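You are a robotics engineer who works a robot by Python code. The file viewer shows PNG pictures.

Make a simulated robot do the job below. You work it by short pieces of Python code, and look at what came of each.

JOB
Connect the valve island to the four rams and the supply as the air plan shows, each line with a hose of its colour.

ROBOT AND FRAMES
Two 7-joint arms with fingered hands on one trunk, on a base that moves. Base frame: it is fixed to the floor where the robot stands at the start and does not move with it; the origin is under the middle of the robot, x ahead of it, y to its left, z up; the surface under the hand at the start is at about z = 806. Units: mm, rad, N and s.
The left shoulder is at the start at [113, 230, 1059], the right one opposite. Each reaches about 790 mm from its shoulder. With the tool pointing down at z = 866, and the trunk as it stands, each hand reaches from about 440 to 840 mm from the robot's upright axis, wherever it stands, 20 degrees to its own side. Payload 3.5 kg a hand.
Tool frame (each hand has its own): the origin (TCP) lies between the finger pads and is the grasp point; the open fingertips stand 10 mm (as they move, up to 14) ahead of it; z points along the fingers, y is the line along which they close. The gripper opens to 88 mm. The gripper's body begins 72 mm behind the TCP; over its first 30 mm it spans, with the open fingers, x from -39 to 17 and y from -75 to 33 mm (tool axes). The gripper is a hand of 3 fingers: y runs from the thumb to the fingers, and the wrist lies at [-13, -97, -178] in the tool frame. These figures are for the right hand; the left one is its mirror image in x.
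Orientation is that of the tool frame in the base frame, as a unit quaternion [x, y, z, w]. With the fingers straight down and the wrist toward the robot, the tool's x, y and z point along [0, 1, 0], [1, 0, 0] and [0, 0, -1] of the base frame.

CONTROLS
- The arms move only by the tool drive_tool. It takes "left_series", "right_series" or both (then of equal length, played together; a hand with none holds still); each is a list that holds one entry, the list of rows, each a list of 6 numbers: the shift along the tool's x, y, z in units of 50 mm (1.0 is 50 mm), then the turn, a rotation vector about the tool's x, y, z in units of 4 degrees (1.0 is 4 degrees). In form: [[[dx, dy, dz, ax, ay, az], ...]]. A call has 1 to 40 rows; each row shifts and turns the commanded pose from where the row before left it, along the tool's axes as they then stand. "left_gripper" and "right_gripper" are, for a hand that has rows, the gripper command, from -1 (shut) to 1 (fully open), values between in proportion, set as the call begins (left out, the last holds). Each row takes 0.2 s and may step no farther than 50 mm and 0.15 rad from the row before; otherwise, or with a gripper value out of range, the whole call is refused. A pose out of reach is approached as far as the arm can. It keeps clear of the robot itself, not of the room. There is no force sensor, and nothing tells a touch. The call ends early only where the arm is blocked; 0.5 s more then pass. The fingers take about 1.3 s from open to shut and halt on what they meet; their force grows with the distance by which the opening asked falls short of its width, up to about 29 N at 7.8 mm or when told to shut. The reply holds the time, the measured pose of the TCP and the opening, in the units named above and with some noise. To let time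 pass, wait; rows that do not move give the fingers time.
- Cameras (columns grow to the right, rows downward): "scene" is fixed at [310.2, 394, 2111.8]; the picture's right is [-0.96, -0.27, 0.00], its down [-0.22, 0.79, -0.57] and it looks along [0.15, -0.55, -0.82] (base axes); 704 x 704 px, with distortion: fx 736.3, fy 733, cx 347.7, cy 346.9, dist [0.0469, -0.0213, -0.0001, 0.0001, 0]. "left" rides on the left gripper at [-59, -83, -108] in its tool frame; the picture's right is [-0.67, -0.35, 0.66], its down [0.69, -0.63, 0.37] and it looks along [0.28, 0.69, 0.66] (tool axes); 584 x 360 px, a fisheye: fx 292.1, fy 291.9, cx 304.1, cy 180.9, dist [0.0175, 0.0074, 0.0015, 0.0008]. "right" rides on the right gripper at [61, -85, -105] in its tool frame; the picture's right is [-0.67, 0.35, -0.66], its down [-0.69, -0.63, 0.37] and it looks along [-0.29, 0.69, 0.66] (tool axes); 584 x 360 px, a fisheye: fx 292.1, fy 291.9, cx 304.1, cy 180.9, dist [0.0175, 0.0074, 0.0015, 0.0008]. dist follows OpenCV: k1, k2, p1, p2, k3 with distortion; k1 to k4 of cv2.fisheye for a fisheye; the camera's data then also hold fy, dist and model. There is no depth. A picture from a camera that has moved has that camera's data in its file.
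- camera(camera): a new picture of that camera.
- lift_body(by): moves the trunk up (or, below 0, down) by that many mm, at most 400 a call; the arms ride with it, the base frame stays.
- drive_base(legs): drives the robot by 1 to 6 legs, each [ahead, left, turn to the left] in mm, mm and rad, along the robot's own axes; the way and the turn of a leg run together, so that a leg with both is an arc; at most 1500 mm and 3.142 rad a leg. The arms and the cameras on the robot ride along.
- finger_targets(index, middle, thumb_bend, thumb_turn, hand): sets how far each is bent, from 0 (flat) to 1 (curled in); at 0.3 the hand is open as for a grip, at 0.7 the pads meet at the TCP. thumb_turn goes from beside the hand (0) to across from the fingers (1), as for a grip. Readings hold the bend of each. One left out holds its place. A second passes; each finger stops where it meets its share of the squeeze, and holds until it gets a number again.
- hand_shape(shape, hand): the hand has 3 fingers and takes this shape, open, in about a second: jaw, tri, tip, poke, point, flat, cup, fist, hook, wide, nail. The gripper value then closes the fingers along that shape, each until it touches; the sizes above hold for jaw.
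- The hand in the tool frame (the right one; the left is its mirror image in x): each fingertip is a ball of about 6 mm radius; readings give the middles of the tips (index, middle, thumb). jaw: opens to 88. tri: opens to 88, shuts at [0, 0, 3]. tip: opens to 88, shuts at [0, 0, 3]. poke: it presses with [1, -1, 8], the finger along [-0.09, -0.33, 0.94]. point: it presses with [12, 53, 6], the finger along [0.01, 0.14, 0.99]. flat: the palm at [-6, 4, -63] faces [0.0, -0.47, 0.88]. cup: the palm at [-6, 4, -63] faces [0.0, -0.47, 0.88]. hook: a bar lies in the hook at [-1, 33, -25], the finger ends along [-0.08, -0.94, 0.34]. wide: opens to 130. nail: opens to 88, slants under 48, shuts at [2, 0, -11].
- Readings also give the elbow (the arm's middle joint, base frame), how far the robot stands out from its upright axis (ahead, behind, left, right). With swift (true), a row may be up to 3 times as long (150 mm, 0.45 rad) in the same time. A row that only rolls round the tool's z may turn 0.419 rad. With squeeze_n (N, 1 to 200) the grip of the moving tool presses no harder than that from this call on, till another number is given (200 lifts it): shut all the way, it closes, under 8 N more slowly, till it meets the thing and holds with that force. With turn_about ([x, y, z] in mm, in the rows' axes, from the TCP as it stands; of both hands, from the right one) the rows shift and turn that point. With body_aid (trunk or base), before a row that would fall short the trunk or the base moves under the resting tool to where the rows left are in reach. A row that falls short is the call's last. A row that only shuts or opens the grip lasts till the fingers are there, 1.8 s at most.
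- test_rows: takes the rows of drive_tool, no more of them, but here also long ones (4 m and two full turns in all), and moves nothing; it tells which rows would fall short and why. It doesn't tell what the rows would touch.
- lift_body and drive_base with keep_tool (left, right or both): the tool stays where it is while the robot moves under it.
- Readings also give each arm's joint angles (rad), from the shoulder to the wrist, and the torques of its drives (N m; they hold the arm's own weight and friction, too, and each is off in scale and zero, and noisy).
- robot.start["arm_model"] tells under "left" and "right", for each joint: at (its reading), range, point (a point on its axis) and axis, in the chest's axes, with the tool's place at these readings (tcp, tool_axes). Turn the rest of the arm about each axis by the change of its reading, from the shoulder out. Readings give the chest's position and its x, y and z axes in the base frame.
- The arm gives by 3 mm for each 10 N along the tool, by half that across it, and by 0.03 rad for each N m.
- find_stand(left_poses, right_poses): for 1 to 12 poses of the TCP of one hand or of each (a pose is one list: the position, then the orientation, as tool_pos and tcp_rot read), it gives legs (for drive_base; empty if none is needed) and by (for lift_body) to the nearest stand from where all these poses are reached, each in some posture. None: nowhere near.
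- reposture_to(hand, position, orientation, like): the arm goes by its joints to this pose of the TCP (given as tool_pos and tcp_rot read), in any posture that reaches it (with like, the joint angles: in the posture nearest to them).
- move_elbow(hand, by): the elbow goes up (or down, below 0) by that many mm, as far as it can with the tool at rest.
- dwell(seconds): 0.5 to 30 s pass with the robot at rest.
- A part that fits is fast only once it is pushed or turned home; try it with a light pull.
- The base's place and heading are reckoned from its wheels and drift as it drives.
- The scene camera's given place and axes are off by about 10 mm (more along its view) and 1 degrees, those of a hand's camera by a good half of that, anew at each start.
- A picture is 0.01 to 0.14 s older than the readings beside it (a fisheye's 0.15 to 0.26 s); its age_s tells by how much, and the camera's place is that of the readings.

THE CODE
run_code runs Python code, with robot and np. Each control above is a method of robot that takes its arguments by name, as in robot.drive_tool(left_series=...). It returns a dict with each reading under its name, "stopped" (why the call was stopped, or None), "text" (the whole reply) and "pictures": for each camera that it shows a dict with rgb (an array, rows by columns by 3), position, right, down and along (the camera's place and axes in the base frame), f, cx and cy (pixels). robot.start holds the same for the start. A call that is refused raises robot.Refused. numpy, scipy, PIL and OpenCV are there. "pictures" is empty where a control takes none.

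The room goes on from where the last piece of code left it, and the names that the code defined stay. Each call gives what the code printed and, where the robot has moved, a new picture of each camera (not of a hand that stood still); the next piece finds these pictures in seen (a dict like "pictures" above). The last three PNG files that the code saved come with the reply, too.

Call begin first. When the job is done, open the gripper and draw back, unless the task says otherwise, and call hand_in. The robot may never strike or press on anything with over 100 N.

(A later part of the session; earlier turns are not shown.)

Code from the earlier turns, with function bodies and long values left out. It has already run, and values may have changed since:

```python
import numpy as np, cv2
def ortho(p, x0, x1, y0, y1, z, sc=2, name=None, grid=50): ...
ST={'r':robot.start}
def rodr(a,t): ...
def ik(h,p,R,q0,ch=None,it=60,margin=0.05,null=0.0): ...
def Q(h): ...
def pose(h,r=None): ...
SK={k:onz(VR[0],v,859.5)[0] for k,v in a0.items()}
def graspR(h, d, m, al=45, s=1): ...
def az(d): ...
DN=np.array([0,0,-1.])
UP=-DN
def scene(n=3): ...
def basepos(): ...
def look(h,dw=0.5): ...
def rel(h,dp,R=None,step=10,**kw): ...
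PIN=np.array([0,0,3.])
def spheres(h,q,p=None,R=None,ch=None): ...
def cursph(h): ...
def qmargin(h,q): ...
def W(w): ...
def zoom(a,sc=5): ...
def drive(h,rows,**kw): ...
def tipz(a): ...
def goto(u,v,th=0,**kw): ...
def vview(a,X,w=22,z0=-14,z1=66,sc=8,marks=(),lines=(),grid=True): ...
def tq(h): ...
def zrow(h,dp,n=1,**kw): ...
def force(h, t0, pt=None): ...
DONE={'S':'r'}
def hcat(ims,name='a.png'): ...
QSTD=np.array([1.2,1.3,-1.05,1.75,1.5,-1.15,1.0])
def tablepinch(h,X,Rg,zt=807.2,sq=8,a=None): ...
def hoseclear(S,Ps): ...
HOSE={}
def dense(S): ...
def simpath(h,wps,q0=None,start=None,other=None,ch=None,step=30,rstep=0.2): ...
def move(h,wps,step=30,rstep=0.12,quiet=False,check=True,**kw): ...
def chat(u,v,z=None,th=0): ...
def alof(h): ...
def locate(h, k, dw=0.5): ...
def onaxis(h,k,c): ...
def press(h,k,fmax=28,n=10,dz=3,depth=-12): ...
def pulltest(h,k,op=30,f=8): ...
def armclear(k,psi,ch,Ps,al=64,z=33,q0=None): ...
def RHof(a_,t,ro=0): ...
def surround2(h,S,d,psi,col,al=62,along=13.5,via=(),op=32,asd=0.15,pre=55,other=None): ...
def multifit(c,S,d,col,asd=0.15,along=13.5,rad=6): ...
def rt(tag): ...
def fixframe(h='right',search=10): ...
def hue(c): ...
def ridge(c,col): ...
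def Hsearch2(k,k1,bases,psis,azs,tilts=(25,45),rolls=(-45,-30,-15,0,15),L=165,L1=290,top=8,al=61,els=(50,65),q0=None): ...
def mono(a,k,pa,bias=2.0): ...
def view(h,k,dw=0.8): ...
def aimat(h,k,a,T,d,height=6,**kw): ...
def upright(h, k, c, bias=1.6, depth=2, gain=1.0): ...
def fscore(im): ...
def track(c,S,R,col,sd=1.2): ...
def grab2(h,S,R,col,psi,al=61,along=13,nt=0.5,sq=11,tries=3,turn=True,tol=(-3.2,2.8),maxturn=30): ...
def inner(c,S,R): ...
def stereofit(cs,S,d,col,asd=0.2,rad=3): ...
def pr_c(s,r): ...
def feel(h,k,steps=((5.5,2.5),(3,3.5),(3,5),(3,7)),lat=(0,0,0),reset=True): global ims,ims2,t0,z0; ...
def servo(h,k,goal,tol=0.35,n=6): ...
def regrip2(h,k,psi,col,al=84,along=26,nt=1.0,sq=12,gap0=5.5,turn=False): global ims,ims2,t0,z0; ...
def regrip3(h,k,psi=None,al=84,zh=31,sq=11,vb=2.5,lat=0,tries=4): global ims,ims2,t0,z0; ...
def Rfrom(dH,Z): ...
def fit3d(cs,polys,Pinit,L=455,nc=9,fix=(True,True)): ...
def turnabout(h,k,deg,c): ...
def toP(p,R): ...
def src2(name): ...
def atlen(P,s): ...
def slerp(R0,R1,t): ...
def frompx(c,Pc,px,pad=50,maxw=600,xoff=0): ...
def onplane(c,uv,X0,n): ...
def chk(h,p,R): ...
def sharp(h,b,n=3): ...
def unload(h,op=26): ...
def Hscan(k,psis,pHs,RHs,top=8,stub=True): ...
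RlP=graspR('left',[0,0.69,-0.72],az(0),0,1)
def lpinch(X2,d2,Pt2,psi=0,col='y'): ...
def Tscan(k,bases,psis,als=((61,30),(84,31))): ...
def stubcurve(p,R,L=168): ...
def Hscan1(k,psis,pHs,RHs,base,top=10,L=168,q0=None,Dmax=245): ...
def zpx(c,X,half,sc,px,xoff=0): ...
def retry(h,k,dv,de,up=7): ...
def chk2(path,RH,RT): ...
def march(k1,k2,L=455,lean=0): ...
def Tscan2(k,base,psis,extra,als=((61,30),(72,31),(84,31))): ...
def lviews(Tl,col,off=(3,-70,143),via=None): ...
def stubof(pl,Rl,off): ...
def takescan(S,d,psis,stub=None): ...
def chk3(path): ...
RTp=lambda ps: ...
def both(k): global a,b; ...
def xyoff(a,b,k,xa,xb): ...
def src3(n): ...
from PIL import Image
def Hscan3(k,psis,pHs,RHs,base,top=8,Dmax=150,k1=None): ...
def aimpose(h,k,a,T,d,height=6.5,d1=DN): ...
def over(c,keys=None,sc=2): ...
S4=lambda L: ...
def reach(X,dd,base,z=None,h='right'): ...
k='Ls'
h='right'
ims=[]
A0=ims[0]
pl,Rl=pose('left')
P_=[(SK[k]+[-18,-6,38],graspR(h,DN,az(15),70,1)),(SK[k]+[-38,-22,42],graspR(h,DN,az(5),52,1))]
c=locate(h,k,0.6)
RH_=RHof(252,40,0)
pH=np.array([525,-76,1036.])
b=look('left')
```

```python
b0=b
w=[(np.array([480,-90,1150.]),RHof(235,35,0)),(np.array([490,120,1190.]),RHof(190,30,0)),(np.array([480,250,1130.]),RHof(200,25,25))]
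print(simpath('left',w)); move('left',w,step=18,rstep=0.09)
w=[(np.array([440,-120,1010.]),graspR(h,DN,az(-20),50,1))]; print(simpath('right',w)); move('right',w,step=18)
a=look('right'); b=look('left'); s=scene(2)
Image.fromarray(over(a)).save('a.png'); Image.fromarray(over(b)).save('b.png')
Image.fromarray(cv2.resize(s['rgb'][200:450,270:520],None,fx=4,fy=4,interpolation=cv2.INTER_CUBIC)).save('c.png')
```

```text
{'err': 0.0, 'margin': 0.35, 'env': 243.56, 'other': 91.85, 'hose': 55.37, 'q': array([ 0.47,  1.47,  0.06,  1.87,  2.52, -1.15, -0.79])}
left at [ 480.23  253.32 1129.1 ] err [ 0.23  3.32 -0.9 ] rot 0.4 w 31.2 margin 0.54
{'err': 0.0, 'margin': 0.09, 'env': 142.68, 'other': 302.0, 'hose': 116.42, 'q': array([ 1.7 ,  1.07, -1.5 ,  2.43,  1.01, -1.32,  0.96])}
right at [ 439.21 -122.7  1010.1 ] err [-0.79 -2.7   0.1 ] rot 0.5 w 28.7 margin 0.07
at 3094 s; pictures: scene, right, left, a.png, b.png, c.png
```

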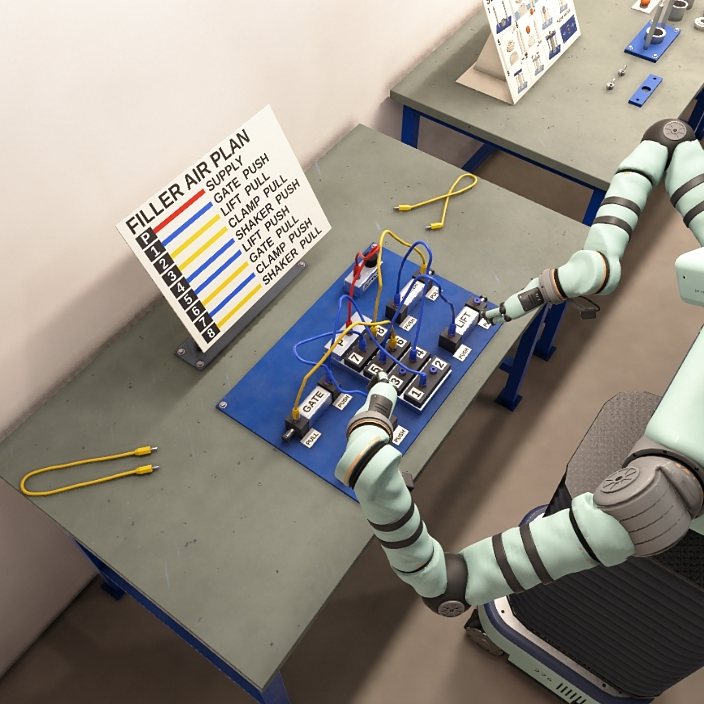

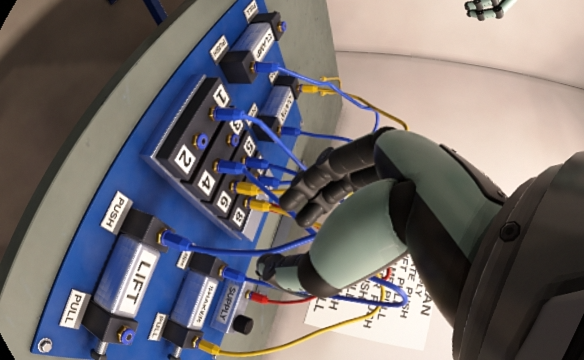

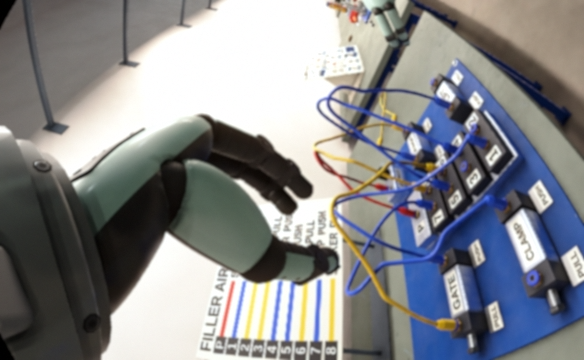

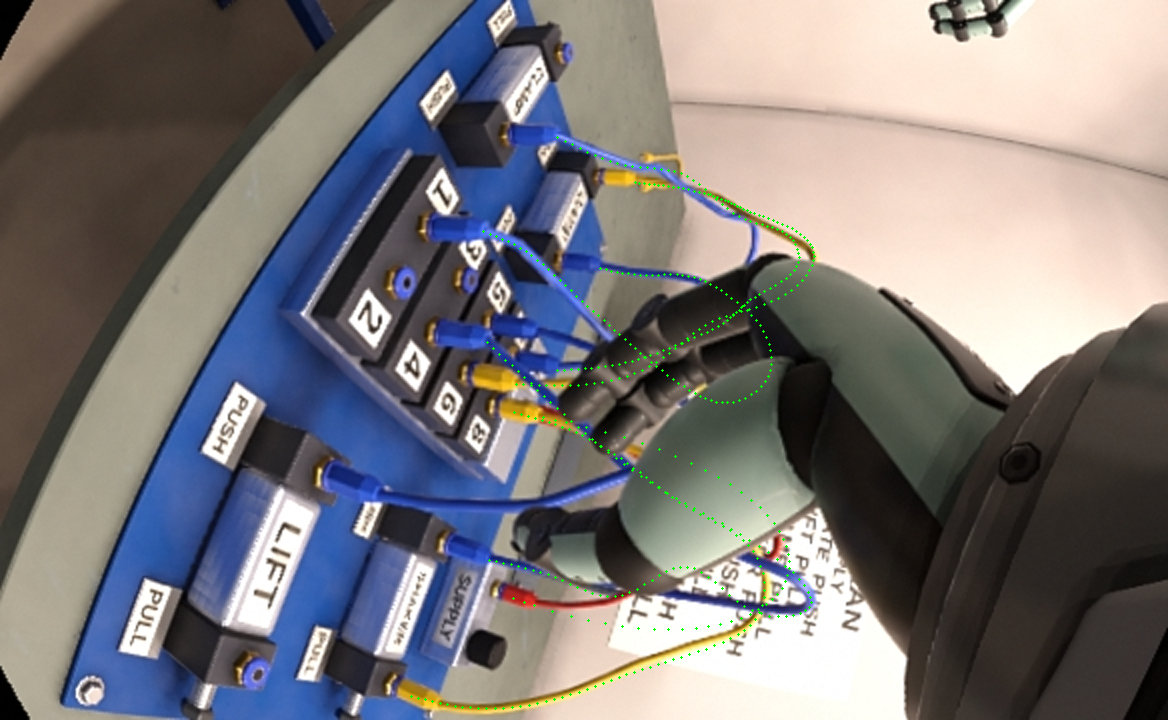

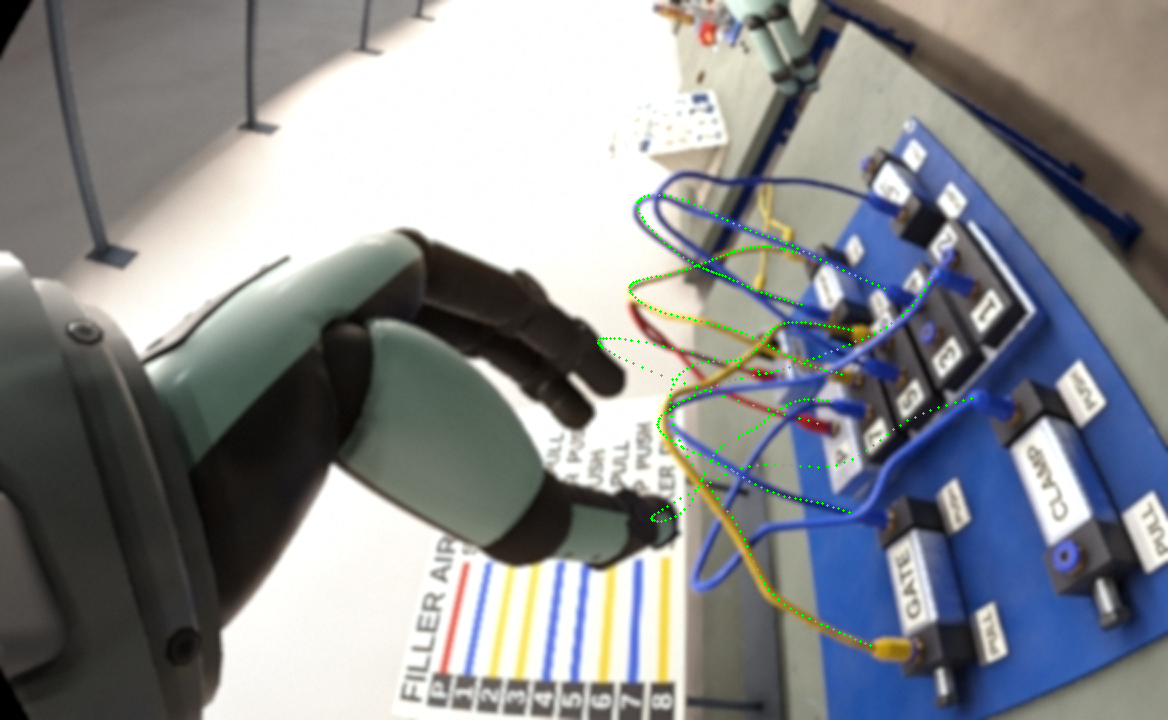

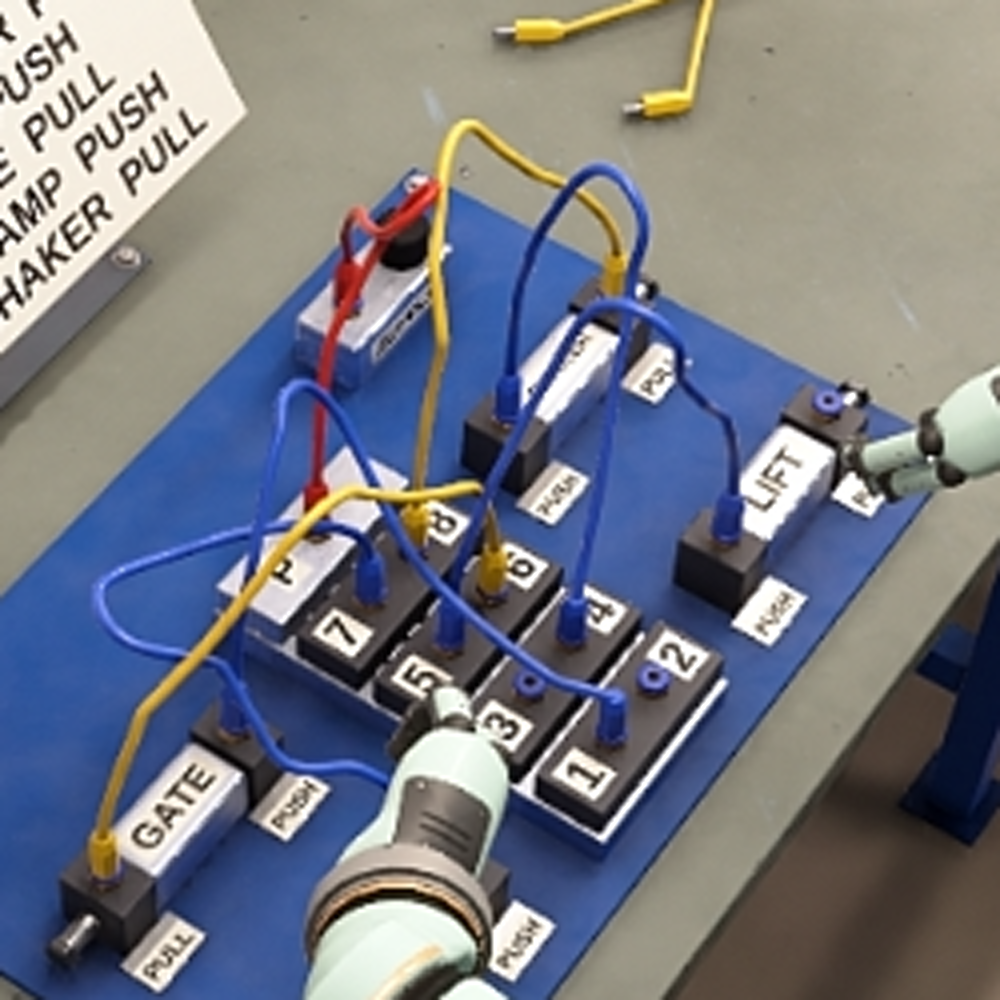

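```python
A2=lambda L:np.array(L)/2-0.25
M=march('5','Ls')
P5=fit3d([a,b,s,b0],[A2([(380,492),(470,505),(550,500),(620,470),(537,328),(595,347)]),A2([(862,365),(800,325),(730,278),(675,232),(657,205),(675,177),(730,180),(800,182),(868,197)]),S4([(452,605),(470,545),(500,470),(545,380),(580,320),(610,303),(650,315),(680,355),(715,410),(733,450),(730,495)]),A2([(998,272),(900,315),(800,390),(700,470),(660,492),(840,465),(700,470),(580,470)])],M); print(P5[::9].round(0)); HOSE['5']=P5
P7=fit3d([a,b,s],[A2([(557,135),(620,165),(660,172),(700,200),(745,215),(754,250)]),A2([(835,405),(800,408),(760,450),(720,530),(697,580),(710,586),(760,532),(830,518),(870,510),(895,460),(940,425),(978,403)]),S4([(372,560),(355,535),(300,522),(200,545),(120,570),(98,600),(125,640),(200,660),(235,680),(265,745),(300,768),(380,775)])],HOSE['7'],nc=11); print(P7[::9].round(0)); HOSE['7']=P7
for k_,bs in [('3',(40,20)),('Cl',(60,130)),('2',(30,0)),('Ll',(30,-100))]:
    Tscan2(k_,bs,[20,0,-20,-40,-60],{})
```

```text
fit3d rms px 1.1 length 455
[[ 606.   11.  892.]
 [ 601.    4.  936.]
 [ 602.  -20.  975.]
 [ 591.  -22. 1019.]
 [ 582.  -32. 1062.]
 [ 564.  -61. 1086.]
 [ 540.  -79. 1054.]
 [ 539.  -80. 1008.]
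 [ 532. -110.  973.]
 [ 526. -127.  930.]]
fit3d rms px 1.9 length 490
[[ 656.   10.  892.]
 [ 667.   33.  935.]
 [ 682.   74.  961.]
 [ 694.  118.  983.]
 [ 690.  168.  983.]
 [ 693.  175. 1023.]
 [ 651.  168. 1016.]
 [ 627.  167.  973.]
 [ 596.  162.  937.]
 [ 563.  132.  915.]]
3 20  | al61 m0.84 1:1 4:0 5:-38 | al72 m0.92 1:1 4:-29 5:-43 | al84 m0.77 1:1 6:13 4:-38 5:-30
3 0  | al61 m0.70 1:2 4:6 5:-7 | al72 m0.83 1:2 4:6 5:-31 | al84 m1.00 1:1 4:-26 5:-50
3 -20  | al61 m0.64 1:1 4:9 | al72 m0.73 1:0 4:9 5:-3 | al84 m0.86 1:-2 4:6 5:-34
3 -40  | al61 m0.66 1:-2 | al72 m0.69 1:-4 | al84 m0.76 1:-7 5:-6
3 -60  | al61 m0.76 1:-5 | al72 m0.73 1:-9 5:12 | al84 m0.73 1:-9 5:7
Cl 20  | al61 m0.82  | al72 m0.87  | al84 m0.75 6:-2
Cl 0  | al61 m0.72  | al72 m0.84  | al84 m0.84 
Cl -20  | al61 m0.71  | al72 m0.77  | al84 m0.86 
Cl -40  | al61 m0.70  | al72 m0.77  | al84 m0.81 
Cl -60  | al61 m0.58  | al72 m0.67  | al84 m0.76 
2 20  | al61 m0.64 1:9 5:14 | al72 m0.78 1:9 5:-6 | al84 m0.77 1:9 4:-10 5:-32
2 0  | al61 m0.51 1:6 | al72 m0.63 1:6 5:13 | al84 m0.79 1:6 5:-14
2 -20  | al61 m0.45 1:5 | al72 m0.53 1:8 | al84 m0.65 1:8 5:5
2 -40  | al61 m0.47 1:7 | al72 m0.50 1:11 | al84 m0.57 1:14
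2 -60  | al61 m0.56 1:13 | al72 m0.54  | al84 m0.53 
Ll 20  | al61 m0.69  | al72 m0.74  | al84 m0.61 
Ll 0  | al61 m0.52  | al72 m0.65  | al84 m0.82 
Ll -20  | al61 m0.41  | al72 m0.52  | al84 m0.66 
Ll -40  | al61 m0.37  | al72 m0.44  | al84 m0.54 
Ll -60  | al61 m0.41  | al72 m0.42  | al84 m0.47
at 3094 s; pictures: none, as the robot has not moved
```

```python
Q0=Q('left')
pHs=[(u,v,z) for u in (545,565,585) for v in (135,155,175) for z in (990,1005,1020)]
for bs in [(50,130),(50,220)]:
    print('stub at Cl',bs); Hscan3('Cl',[-35,-55],pHs,[(150,30,0),(135,25,0),(150,15,0),(170,25,0)],bs,k1='3',top=5,Dmax=150)
pHs=[(u,v,z) for u in (500,530,560) for v in (70,100,130) for z in (1055,1075,1090)]
print('long at 3'); o=Hscan1('3',[-45],pHs,[(150,30,0),(165,30,10),(180,30,0),(135,30,0)],(30,30),top=6,Dmax=220)
```

```text
stub at Cl (50, 130)
4.08 -55 [ 585.  155. 1005.] (150, 15, 0) m 0.69 other 58 42 D 147 D1 185 (27, '6') [531. 184.]
4.07 -55 [ 585.  175. 1005.] (150, 15, 0) m 0.65 other 73 33 D 139 D1 201 (35, '6') [507. 180.]
4.05 -55 [565. 135. 990.] (150, 15, 0) m 0.75 other 41 30 D 140 D1 158 (33, '6') [548. 217.]
3.99 -55 [585. 155. 990.] (150, 15, 0) m 0.72 other 53 37 D 135 D1 177 (23, '7') [527. 181.]
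3.98 -55 [585. 175. 990.] (150, 15, 0) m 0.68 other 68 28 D 126 D1 193 (32, '7') [501. 176.]
stub at Cl (50, 220)
4.08 -55 [ 585.  155. 1005.] (150, 15, 0) m 0.63 other 66 42 D 147 D1 185 (27, '6') [531. 184.]
4.07 -55 [ 585.  175. 1005.] (150, 15, 0) m 0.68 other 78 33 D 139 D1 201 (35, '6') [507. 180.]
4.05 -55 [565. 135. 990.] (150, 15, 0) m 0.60 other 42 30 D 140 D1 158 (33, '6') [548. 217.]
3.99 -55 [585. 155. 990.] (150, 15, 0) m 0.61 other 61 37 D 135 D1 177 (23, '7') [527. 181.]
3.98 -55 [585. 175. 990.] (150, 15, 0) m 0.67 other 69 28 D 126 D1 193 (32, '7') [501. 176.]
long at 3
7.09 -45 [ 500.  130. 1055.] (135, 30, 0) m 0.37 other 50 91 hose 87 stubT 82 stubenv 47 env 184 D 210 [403. 251.]
7.09 -45 [ 530.  130. 1055.] (165, 30, 10) m 0.66 other 63 85 hose 68 stubT 85 stubenv 36 env 181 D 204 [421. 197.]
7.08 -45 [ 530.  130. 1055.] (150, 30, 0) m 0.59 other 59 84 hose 64 stubT 91 stubenv 29 env 184 D 204 [399. 200.]
7.08 -45 [ 530.  130. 1055.] (180, 30, 0) m 0.48 other 58 76 hose 65 stubT 74 stubenv 38 env 184 D 204 [405. 148.]
7.08 -45 [ 560.  100. 1090.] (135, 30, 0) m 0.36 other 67 75 hose 30 stubT 87 stubenv 31 env 220 D 217 [438. 198.]
7.07 -45 [ 560.  100. 1090.] (165, 30, 10) m 0.68 other 73 74 hose 36 stubT 60 stubenv 29 env 217 D 217 [465. 183.]
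at 3094 s; pictures: none, as the robot has not moved
```

```python
Xp=np.array([853,466,811.])
for h_,bs in [('right',(115,520)),('right',(115,600)),('right',(115,680)),('left',(115,300)),('left',(115,400)),('left',(115,480))]:
    for al in (0,20,35):
        for s_ in (1,-1):
            R=graspR(h_,az(48),DN,al,s_); ch=chat(*bs); p=Xp-R@PIN
            q,e,er=ik(h_,p,R,QSTD if h_=='right' else np.array([1.0,0.5,-0.8,1.0,1.0,-1.3,1.0]),ch,it=100,null=0.2)
            if e<15: print(h_,bs,al,s_,'e %.1f m %.2f'%(e,qmargin(h_,q)),q.round(2),R[:,1].round(2),'hoses %.0f'%hoseclear(dense(spheres(h_,q,p,R,ch)),list(HOSE.values())))
```

```text
right (115, 520) 35 1 e 0.0 m 0.42 [ 1.25  0.11 -0.79  0.46  0.41 -0.81  2.03] [ 0.74 -0.67 -0.  ] hoses 140
right (115, 600) 20 1 e 0.3 m 0.25 [ 1.37  0.18 -1.01  0.28  0.84 -0.91  1.74] [ 0.74 -0.67 -0.  ] hoses 187
right (115, 600) 35 1 e 0.0 m 0.69 [ 1.1   0.3  -0.66  0.73  0.45 -0.88  1.89] [ 0.74 -0.67 -0.  ] hoses 145
right (115, 680) 20 1 e 0.0 m 0.51 [ 1.25  0.41 -0.94  0.55  0.84 -0.96  1.7 ] [ 0.74 -0.67 -0.  ] hoses 187
right (115, 680) 35 1 e 0.0 m 0.76 [ 1.05  0.47 -0.69  0.79  0.61 -0.8   1.76] [ 0.74 -0.67 -0.  ] hoses 157
left (115, 300) 20 -1 e 0.3 m 0.23 [ 1.33  0.27 -0.75  0.27  1.29 -0.73 -0.53] [ 0.74 -0.67 -0.  ] hoses 203
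left (115, 300) 35 -1 e 0.0 m 0.65 [ 1.22  0.39 -1.01  0.69  0.79 -0.71  0.06] [ 0.74 -0.67 -0.  ] hoses 185
left (115, 400) 35 -1 e 3.7 m 0.16 [ 1.41  0.04 -1.14  0.2   0.88 -0.57  0.02] [ 0.74 -0.67 -0.  ] hoses 185
at 3094 s; pictures: none, as the robot has not moved
```

```python
bp=basepos()[0]; Rr=graspR('right',az(110),DN,0,1)
w=[(np.array([455,-150,1080.]),slerp(pose('right')[1],Rr,0.5)),(np.array([bp[0]+480,bp[1]-110,1190.]),Rr)]
print(simpath('right',w)); move('right',w,step=20,rstep=0.1)
pLk=np.array([bp[0]+520,bp[1]+290,1210.]); print(simpath('left',[(pLk,RlP)])); move('left',[(pLk,RlP)],step=20,rstep=0.1)
goto(10,330); goto(100,500)
a=look('right'); b=look('left')
Image.fromarray(cv2.resize(a['rgb'],None,fx=2,fy=2,interpolation=cv2.INTER_CUBIC)).save('a.png')
```

```text
{'err': 0.0, 'margin': 0.1, 'env': 182.06, 'other': 305.31, 'hose': 69.89, 'q': array([ 2.08,  1.22, -1.34,  1.92,  2.07, -1.5 ,  1.32])}
right at [ 483.29 -163.43 1190.4 ] err [0.98 0.35 0.4 ] rot 0.4 w 28.7 margin 0.59
{'err': 0.0, 'margin': 0.35, 'env': 224.31, 'other': 327.03, 'hose': 172.83, 'q': array([ 0.78,  0.95,  0.24,  2.16,  1.75, -1.81, -1.39])}
left at [ 521.92  234.31 1211.4 ] err [-0.4 -1.9  1.4] rot 0.4 w 31.2 margin 0.33
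base (array([ 13.9 , 334.06]), np.float64(-0.37066426377217243)) None
base (array([ 98.13, 495.97]), np.float64(0.1449977518455689)) None
at 3107 s; pictures: scene, right, left, a.png
```

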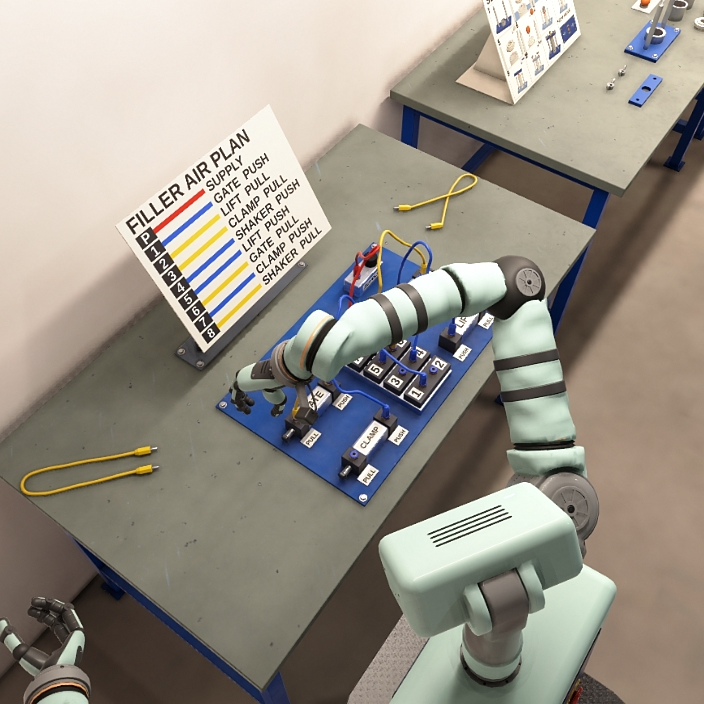

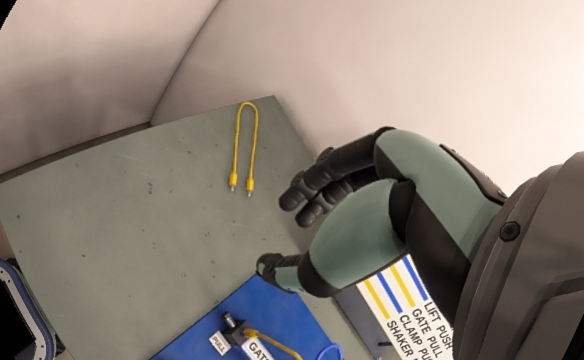

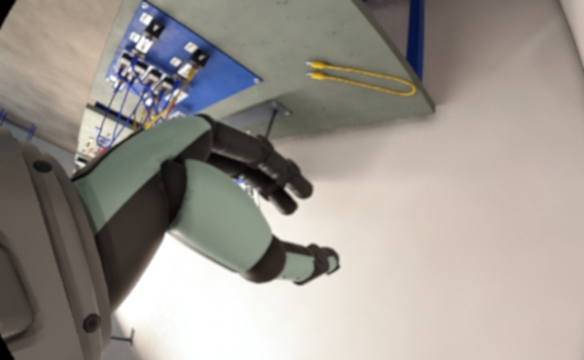

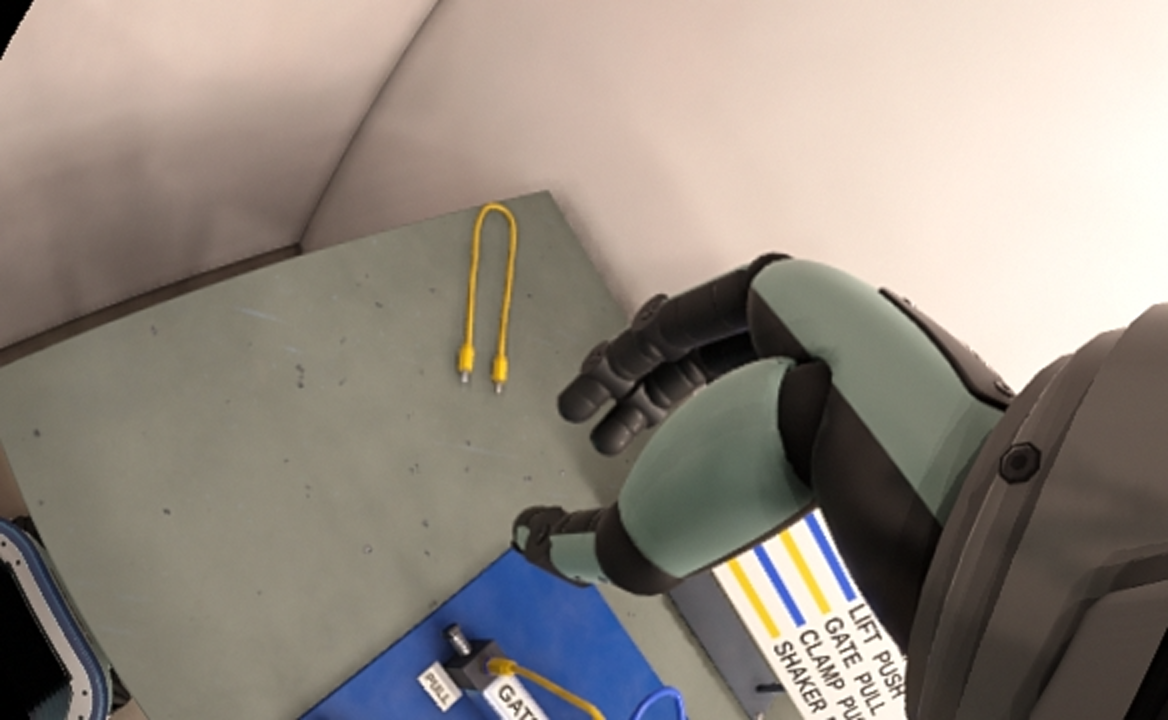

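```python
for uv in [(299,244),(150,293),(20,343)]:
    print(onplane(a,np.array(uv)/2,np.zeros(3),UP))
print(cursph('left')[:,1].max(),(cursph('left')[:,1]+cursph('left')[:,3]).max(),{kk:v for kk,v in ST['r'].items() if 'stand' in kk or 'out' in kk})
```

```text
[[1148.97 1037.82    0.  ]]
[[ 737.78 1035.7     0.  ]]
[[ 417.28 1034.94    0.  ]]
892.1206243157613 920.1206243157613 {'stands out': [537.0, 253.0, 431.0, 474.0]}
at 3107 s; pictures: none, as the robot has not moved
```

```python
goto(118,522)
print(ST['r']['stands out'])
h='right'; Rg=graspR(h,az(48),DN,36,1); Xp=np.array([853,466,808.3])
w=[(np.array([650,420,1120.]),slerp(pose(h)[1],Rg,0.4)),(Xp+[-60,-30,130],Rg),(Xp+[-22,-22,45],Rg)]
print(simpath(h,w+[(Xp,Rg)])); 
move(h,w,step=22,rstep=0.1,grip=W(24),squeeze_n=200)
a=look(h); o=ortho(a,800,930,400,540,808.3,sc=6,name='a.png',grid=10)
```

```text
base (array([116.67, 521.92]), np.float64(0.08770197233248654)) None
[538.0, 256.0, 433.0, 472.0]
{'err': 0.0, 'margin': 0.45, 'env': 8.34, 'other': 269.89, 'hose': 85.77, 'q': array([ 1.24,  0.18, -0.96,  0.57,  0.5 , -0.84,  2.16])}
right at [832.68 443.93 855.  ] err [ 1.68 -0.07  1.7 ] rot 0.1 w 25.0 margin 0.33
at 3114 s; pictures: scene, right, left, a.png
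```

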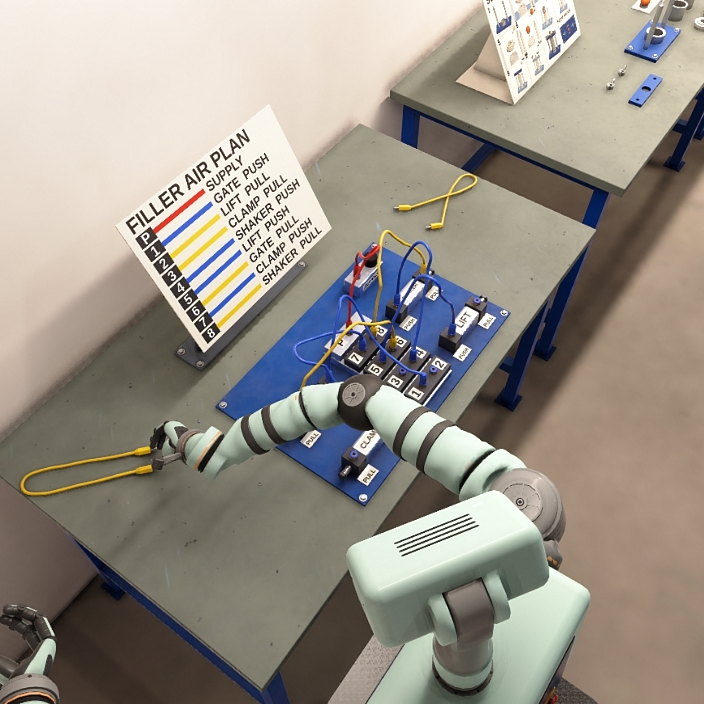

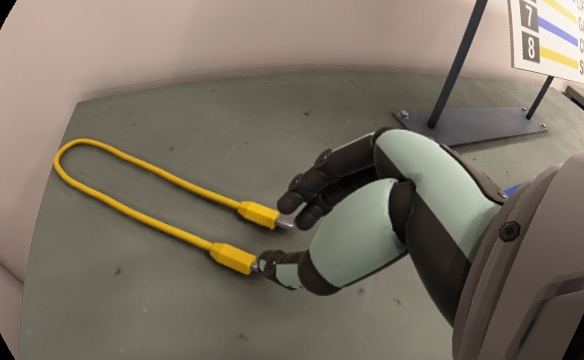

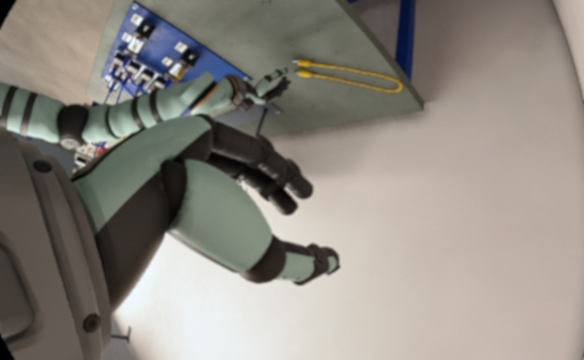

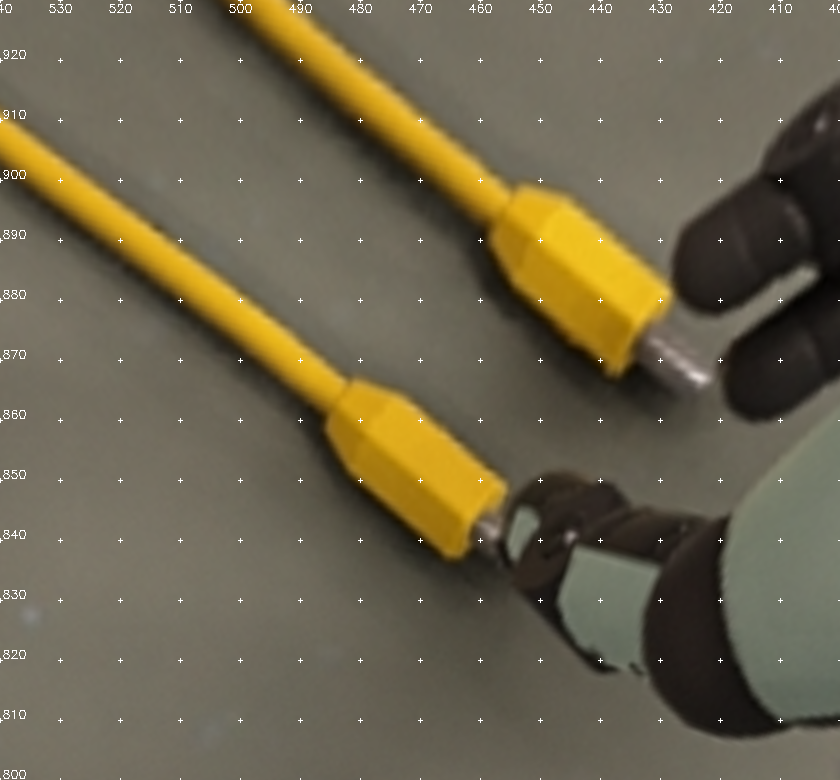

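```python
Xp=np.array([851.5,470,808.3]); pg=np.r_[Xp[:2]-1.8*az(48)[:2],814.8]; off=pose(h)[0]-a['fp']
move(h,[(pg+off+[-4,-4,20],Rg),(pg+off+[0,0,7],Rg)],step=8,check=False); a=look(h); t0=tq(h); print(a['fp']-pg,tipz(a))
zrow(h,pg-a['fp'],2); a=look(h); print(a['fp']-pg,tipz(a),force(h,t0)); i0=zoom(a,4)
```

```text
right at [850.7  469.26 821.2 ] err [-0.44 -0.15 -1.47] rot 0.2 w 25.0 margin 0.49
[-0.39  1.56  6.25] [823.41 813.74 819.86]
[-0.55 -1.15  0.95] [818.11 808.45 814.56] [-1.2  -0.48  0.75]
at 3118 s; pictures: scene, right
```

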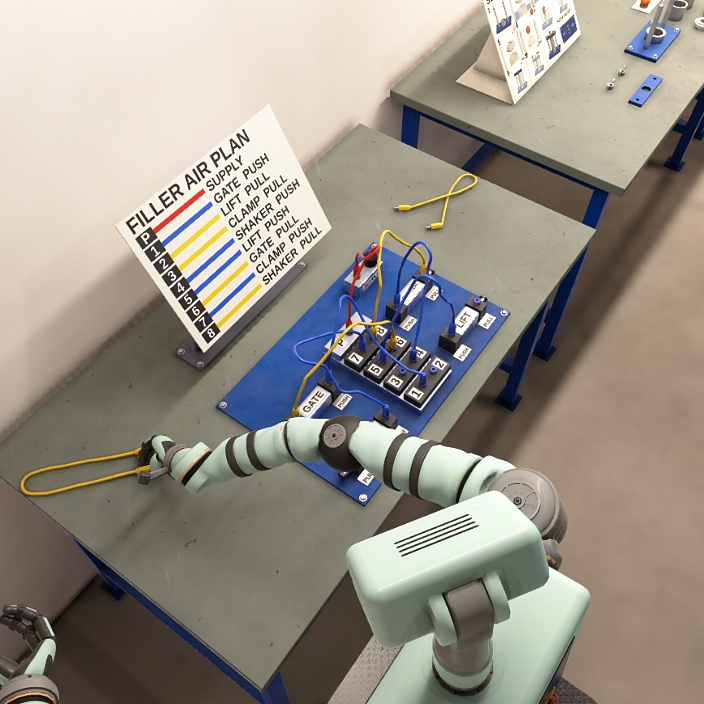

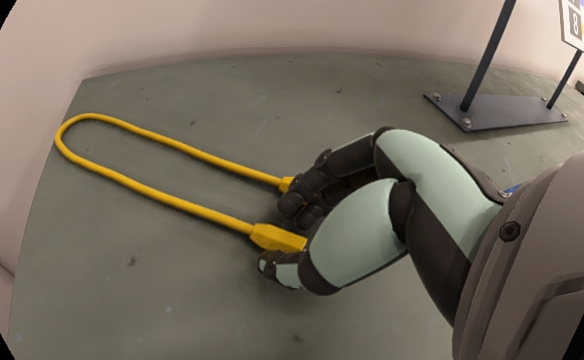

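```python
R0=graspR(h,az(48),DN,30,1); Rg=rodr(az(48),np.radians(-12))@R0
if Rg[2,1]<0: Rg=rodr(az(48),np.radians(12))@R0
tp=np.array([[7.5,13,3.5],[-7.5,13,3.2],[0,-13,2]]); print((tp@Rg.T)[:,2],(np.array([[7.5,18.5,3.5],[-7.5,18.5,3.2],[0,-18.5,2]])@Rg.T)[:,2])
zlow=(np.array([[-7.5,11,3.2],[0,-18.5,2]])@Rg.T)[:,2].min(); pg=np.r_[(Xp-Rg@np.array([-2,0,2.5]))[:2],807.9-zlow]; print(pg)
print(simpath(h,[(pg+[0,0,8],Rg),(pg,Rg)]))
off=pose(h)[0]-a['fp']; move(h,[(pg+off+[0,0,6],Rg)],step=5,rstep=0.06,check=False); a=look(h); t0=tq(h)
zrow(h,pg-a['fp'],2); a=look(h); print(a['fp']-pg,tipz(a),force(h,t0)); i0=zoom(a,4)
drive(h,[[0]*6],grip=-1,squeeze_n=7); a=look(h); print(a['tips'].ravel(),tipz(a)); hcat([i0,zoom(a,4)])
```

```text
[ 3.41 -3.68 -4.4 ] [ 4.55 -2.53 -5.54]
[851.33 470.8  813.44]
{'err': 0.01, 'margin': 0.46, 'env': 21.47, 'other': 322.26, 'hose': 136.57, 'q': array([ 1.38,  0.14, -1.47,  0.5 ,  0.64, -0.92,  2.43])}
right at [852.28 472.19 819.3 ] err [ 0.43  1.62 -0.89] rot 0.4 w 25.0 margin 0.42
[-0.57 -0.84 -0.05] [818.68 810.5  808.34] [0.11 0.17 1.12]
[ 6.7  5.4  1.4 -7.2 10.   2.9  1.5 -6.8  1.1] [818.07 810.92 813.19]
at 3123 s; pictures: scene, right, a.png
```

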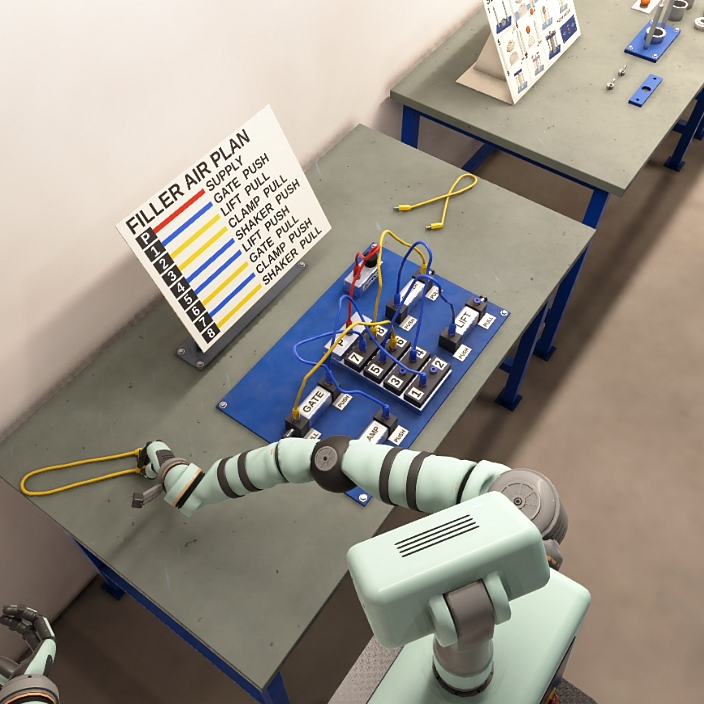

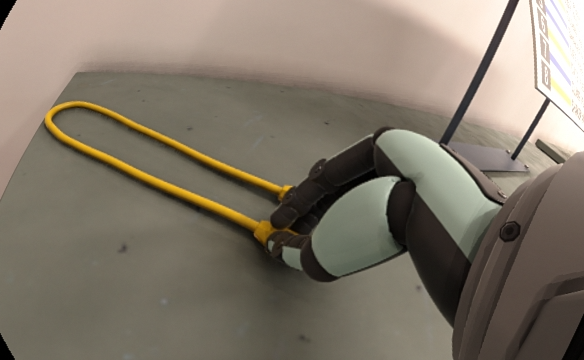

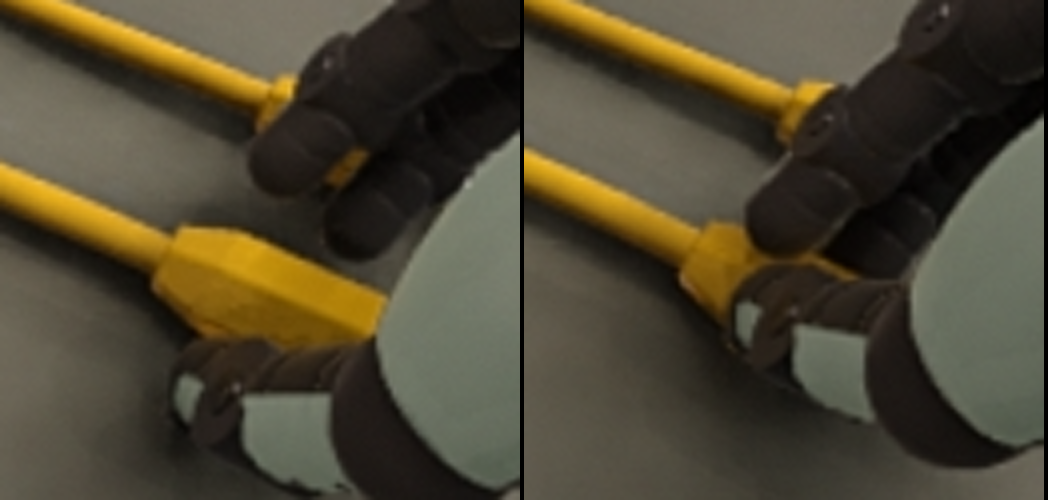

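```python
p,R=pose(h); t0=tq(h)
move(h,[(p+[-50,-35,0.5],Rg)],step=6,check=False); a=look(h); print(a['tips'].ravel(),tipz(a),force(h,t0)); Image.fromarray(zoom(a,4)).save('a.png')
```

```text
right at [801.58 434.02 816.8 ] err [-0.69 -1.47  1.8 ] rot 0.4 w 6.6 margin 0.21
[ 5.7  6.6  1.8 -7.2 10.   2.9 -0.1 -7.1  2.3] [818.58 812.1  812.47] [ 4.38  1.08 -4.33]
at 3126 s; pictures: scene, right, a.png
```

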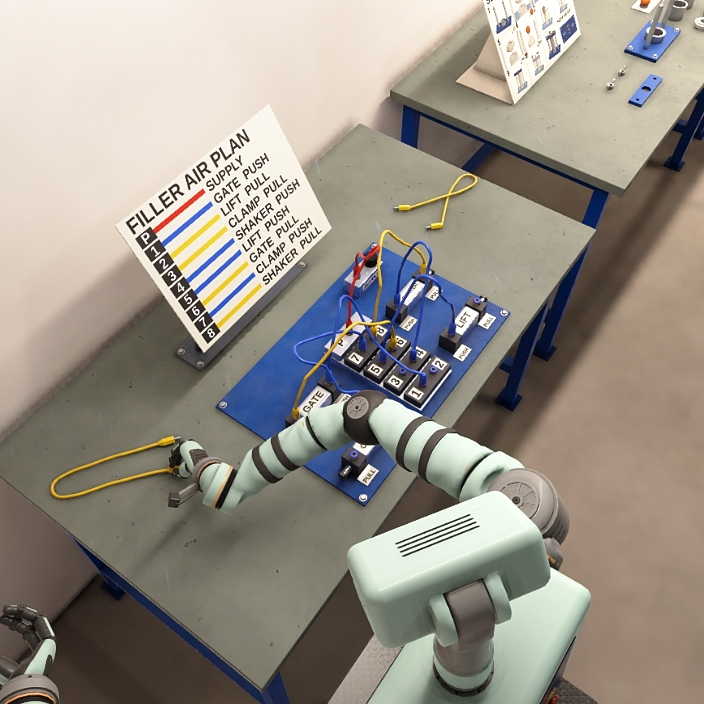

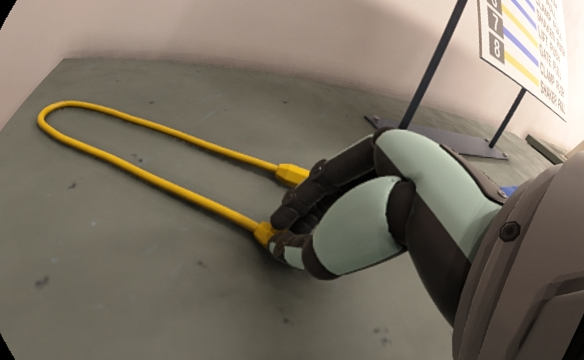

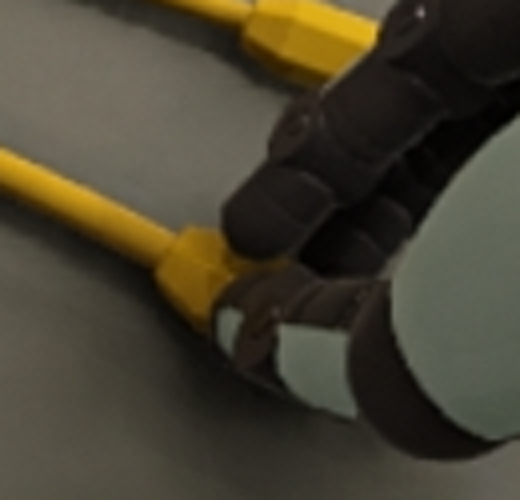

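```python
p,R=pose(h); R1=rodr(UP,np.radians(8))@Rg; R2=rodr(UP,np.radians(17))@Rg
w=[(np.array([740,405,815.3]),R1),(np.array([685,380,815.3]),R2)]; print(simpath(h,w),Q(h))
move(h,w,step=7,check=False); a=look(h); print(a['tips'].ravel(),tipz(a))
drive(h,[[0]*6]*2,grip=W(24),squeeze_n=200); rel(h,[-10,-5,60],step=12,check=False)
Rg=graspR(h,az(70),DN,0,1); move(h,[(np.array([695,405,890.]),Rg)],step=12,rstep=0.08,grip=W(17)); a=look(h)
o=ortho(a,620,900,320,640,806,sc=3,name='a.png',grid=20)
```

```text
{'err': 0.0, 'margin': 0.31, 'env': 23.33, 'other': 352.7, 'hose': 77.7, 'q': array([ 0.75,  0.79, -0.98,  1.79,  0.34, -1.19,  2.23])} [ 1.4   0.47 -1.64  1.15  0.69 -1.23  2.79]
right at [682.74 381.17 815.9 ] err [-2.26  1.17  0.6 ] rot 0.5 w 8.1 margin 0.40
[ 7.4  6.1  2.4 -7.2  8.9  2.4  0.2 -7.   2. ] [818.52 811.91 812.66]
right at [674.32 376.25 873.5 ] err [-0.71 -0.35  1.  ] rot 0.2 w 26.0 margin 0.41
right at [697.19 405.5  889.7 ] err [ 2.19  0.5  -0.3 ] rot 0.2 w 17.0 margin 0.82
at 3137 s; pictures: scene, right, a.png
```

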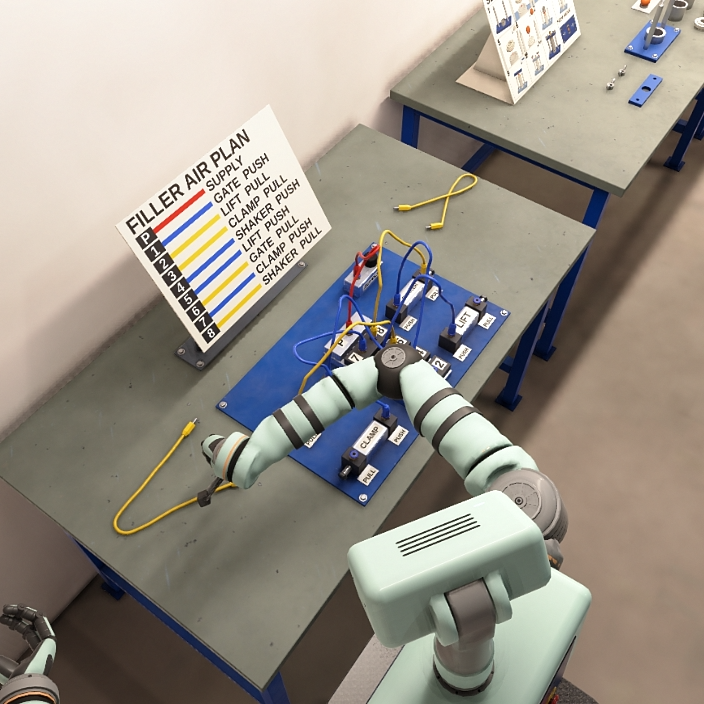

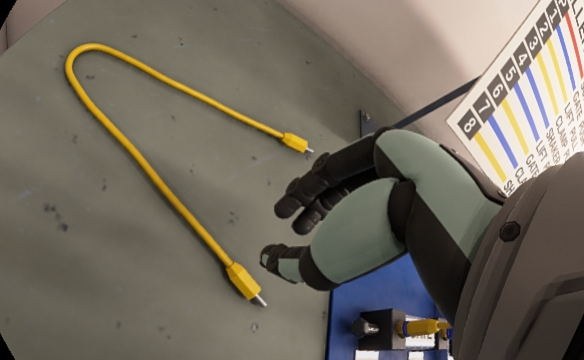

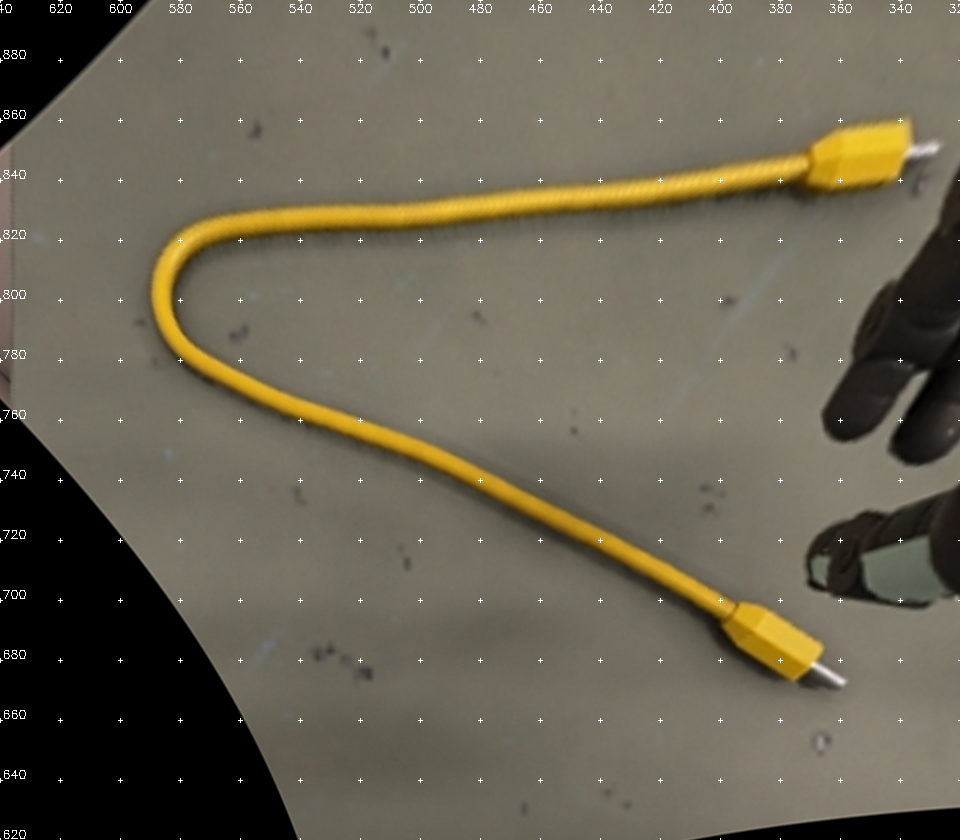

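```python
d=az(61); X=np.array([685.4,379.2,808.3]); Rg=graspR(h,d,DN,0,1)
move(h,[(X+[0,0,45],Rg)],step=12,grip=W(26),squeeze_n=200); a=look(h)
o=ortho(a,660,720,345,415,808.3,sc=9,name='a.png',grid=10)
```

```text
right at [685.13 379.61 853.8 ] err [-0.27  0.41  0.5 ] rot 0.2 w 25.8 margin 0.63
at 3139 s; pictures: scene, right, a.png
```

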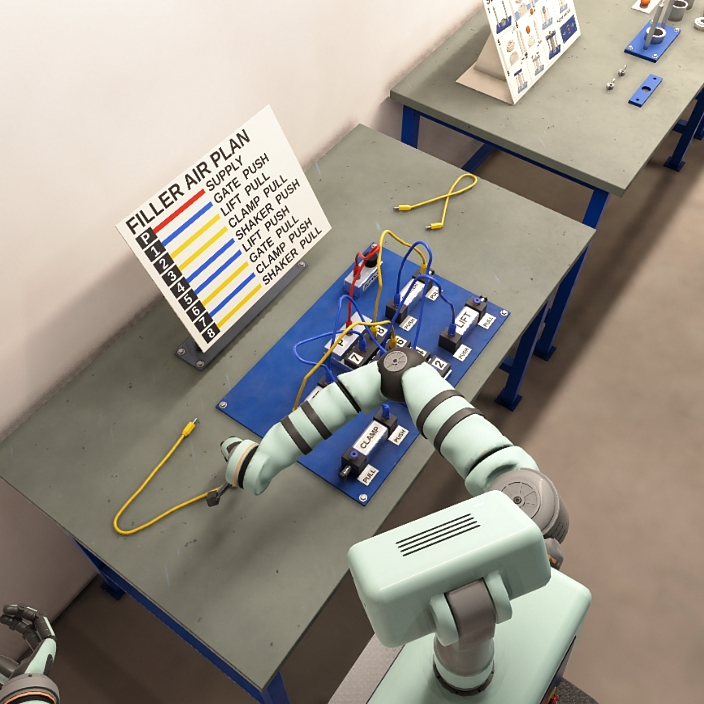

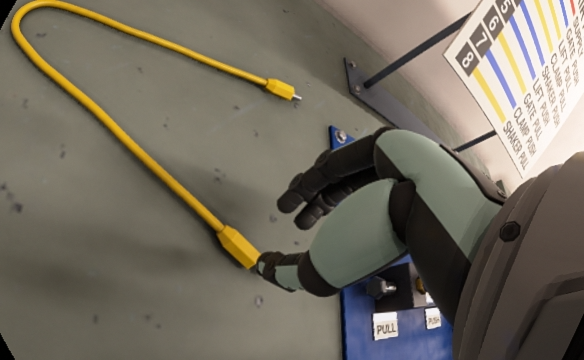

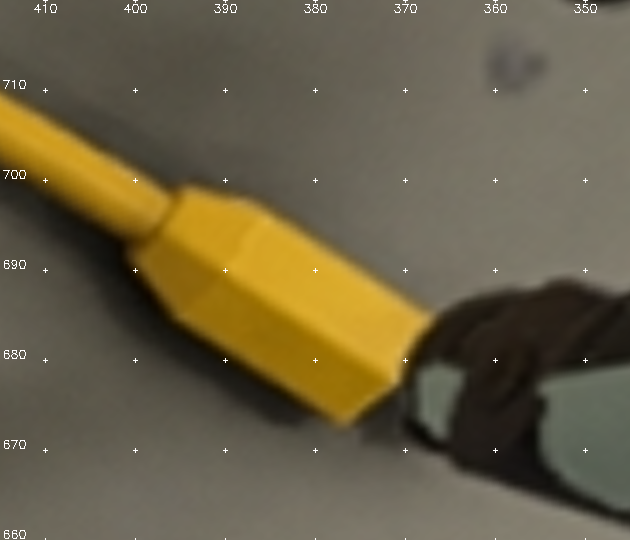

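```python
d=az(58.5); X=np.array([685.0,380.9,808.3]); Rg=graspR(h,d,DN,0,1)
a,im=tablepinch(h,X,Rg,zt=807.8,sq=10)
rel(h,[0,0,30],step=6,check=False); a=look(h); t=a['tips']; print(t.ravel(),'gap',(t[0,1]+t[1,1])/2-t[2,1]); hcat(im+[zoom(a,4)])
```

```text
down [-0.66  0.56  0.57] F [-0.15  0.05  0.35] tipz [807.79 808.64 809.07]
down [-0.55 -0.32 -1.01] F [ 0.39 -0.03  1.64]
tips [  7.8   9.7   2.7  -6.6  10.4   2.8  -0.3 -13.1   1.8]
right at [685.12 380.78 839.6 ] err [ 0.8  -0.13 -0.3 ] rot 0.2 w 9.4 margin 0.58
[  7.7   9.4   3.8  -6.6  10.4   2.8  -0.3 -13.1   1.8] gap 23.0
at 3149 s; pictures: scene, right, a.png
```

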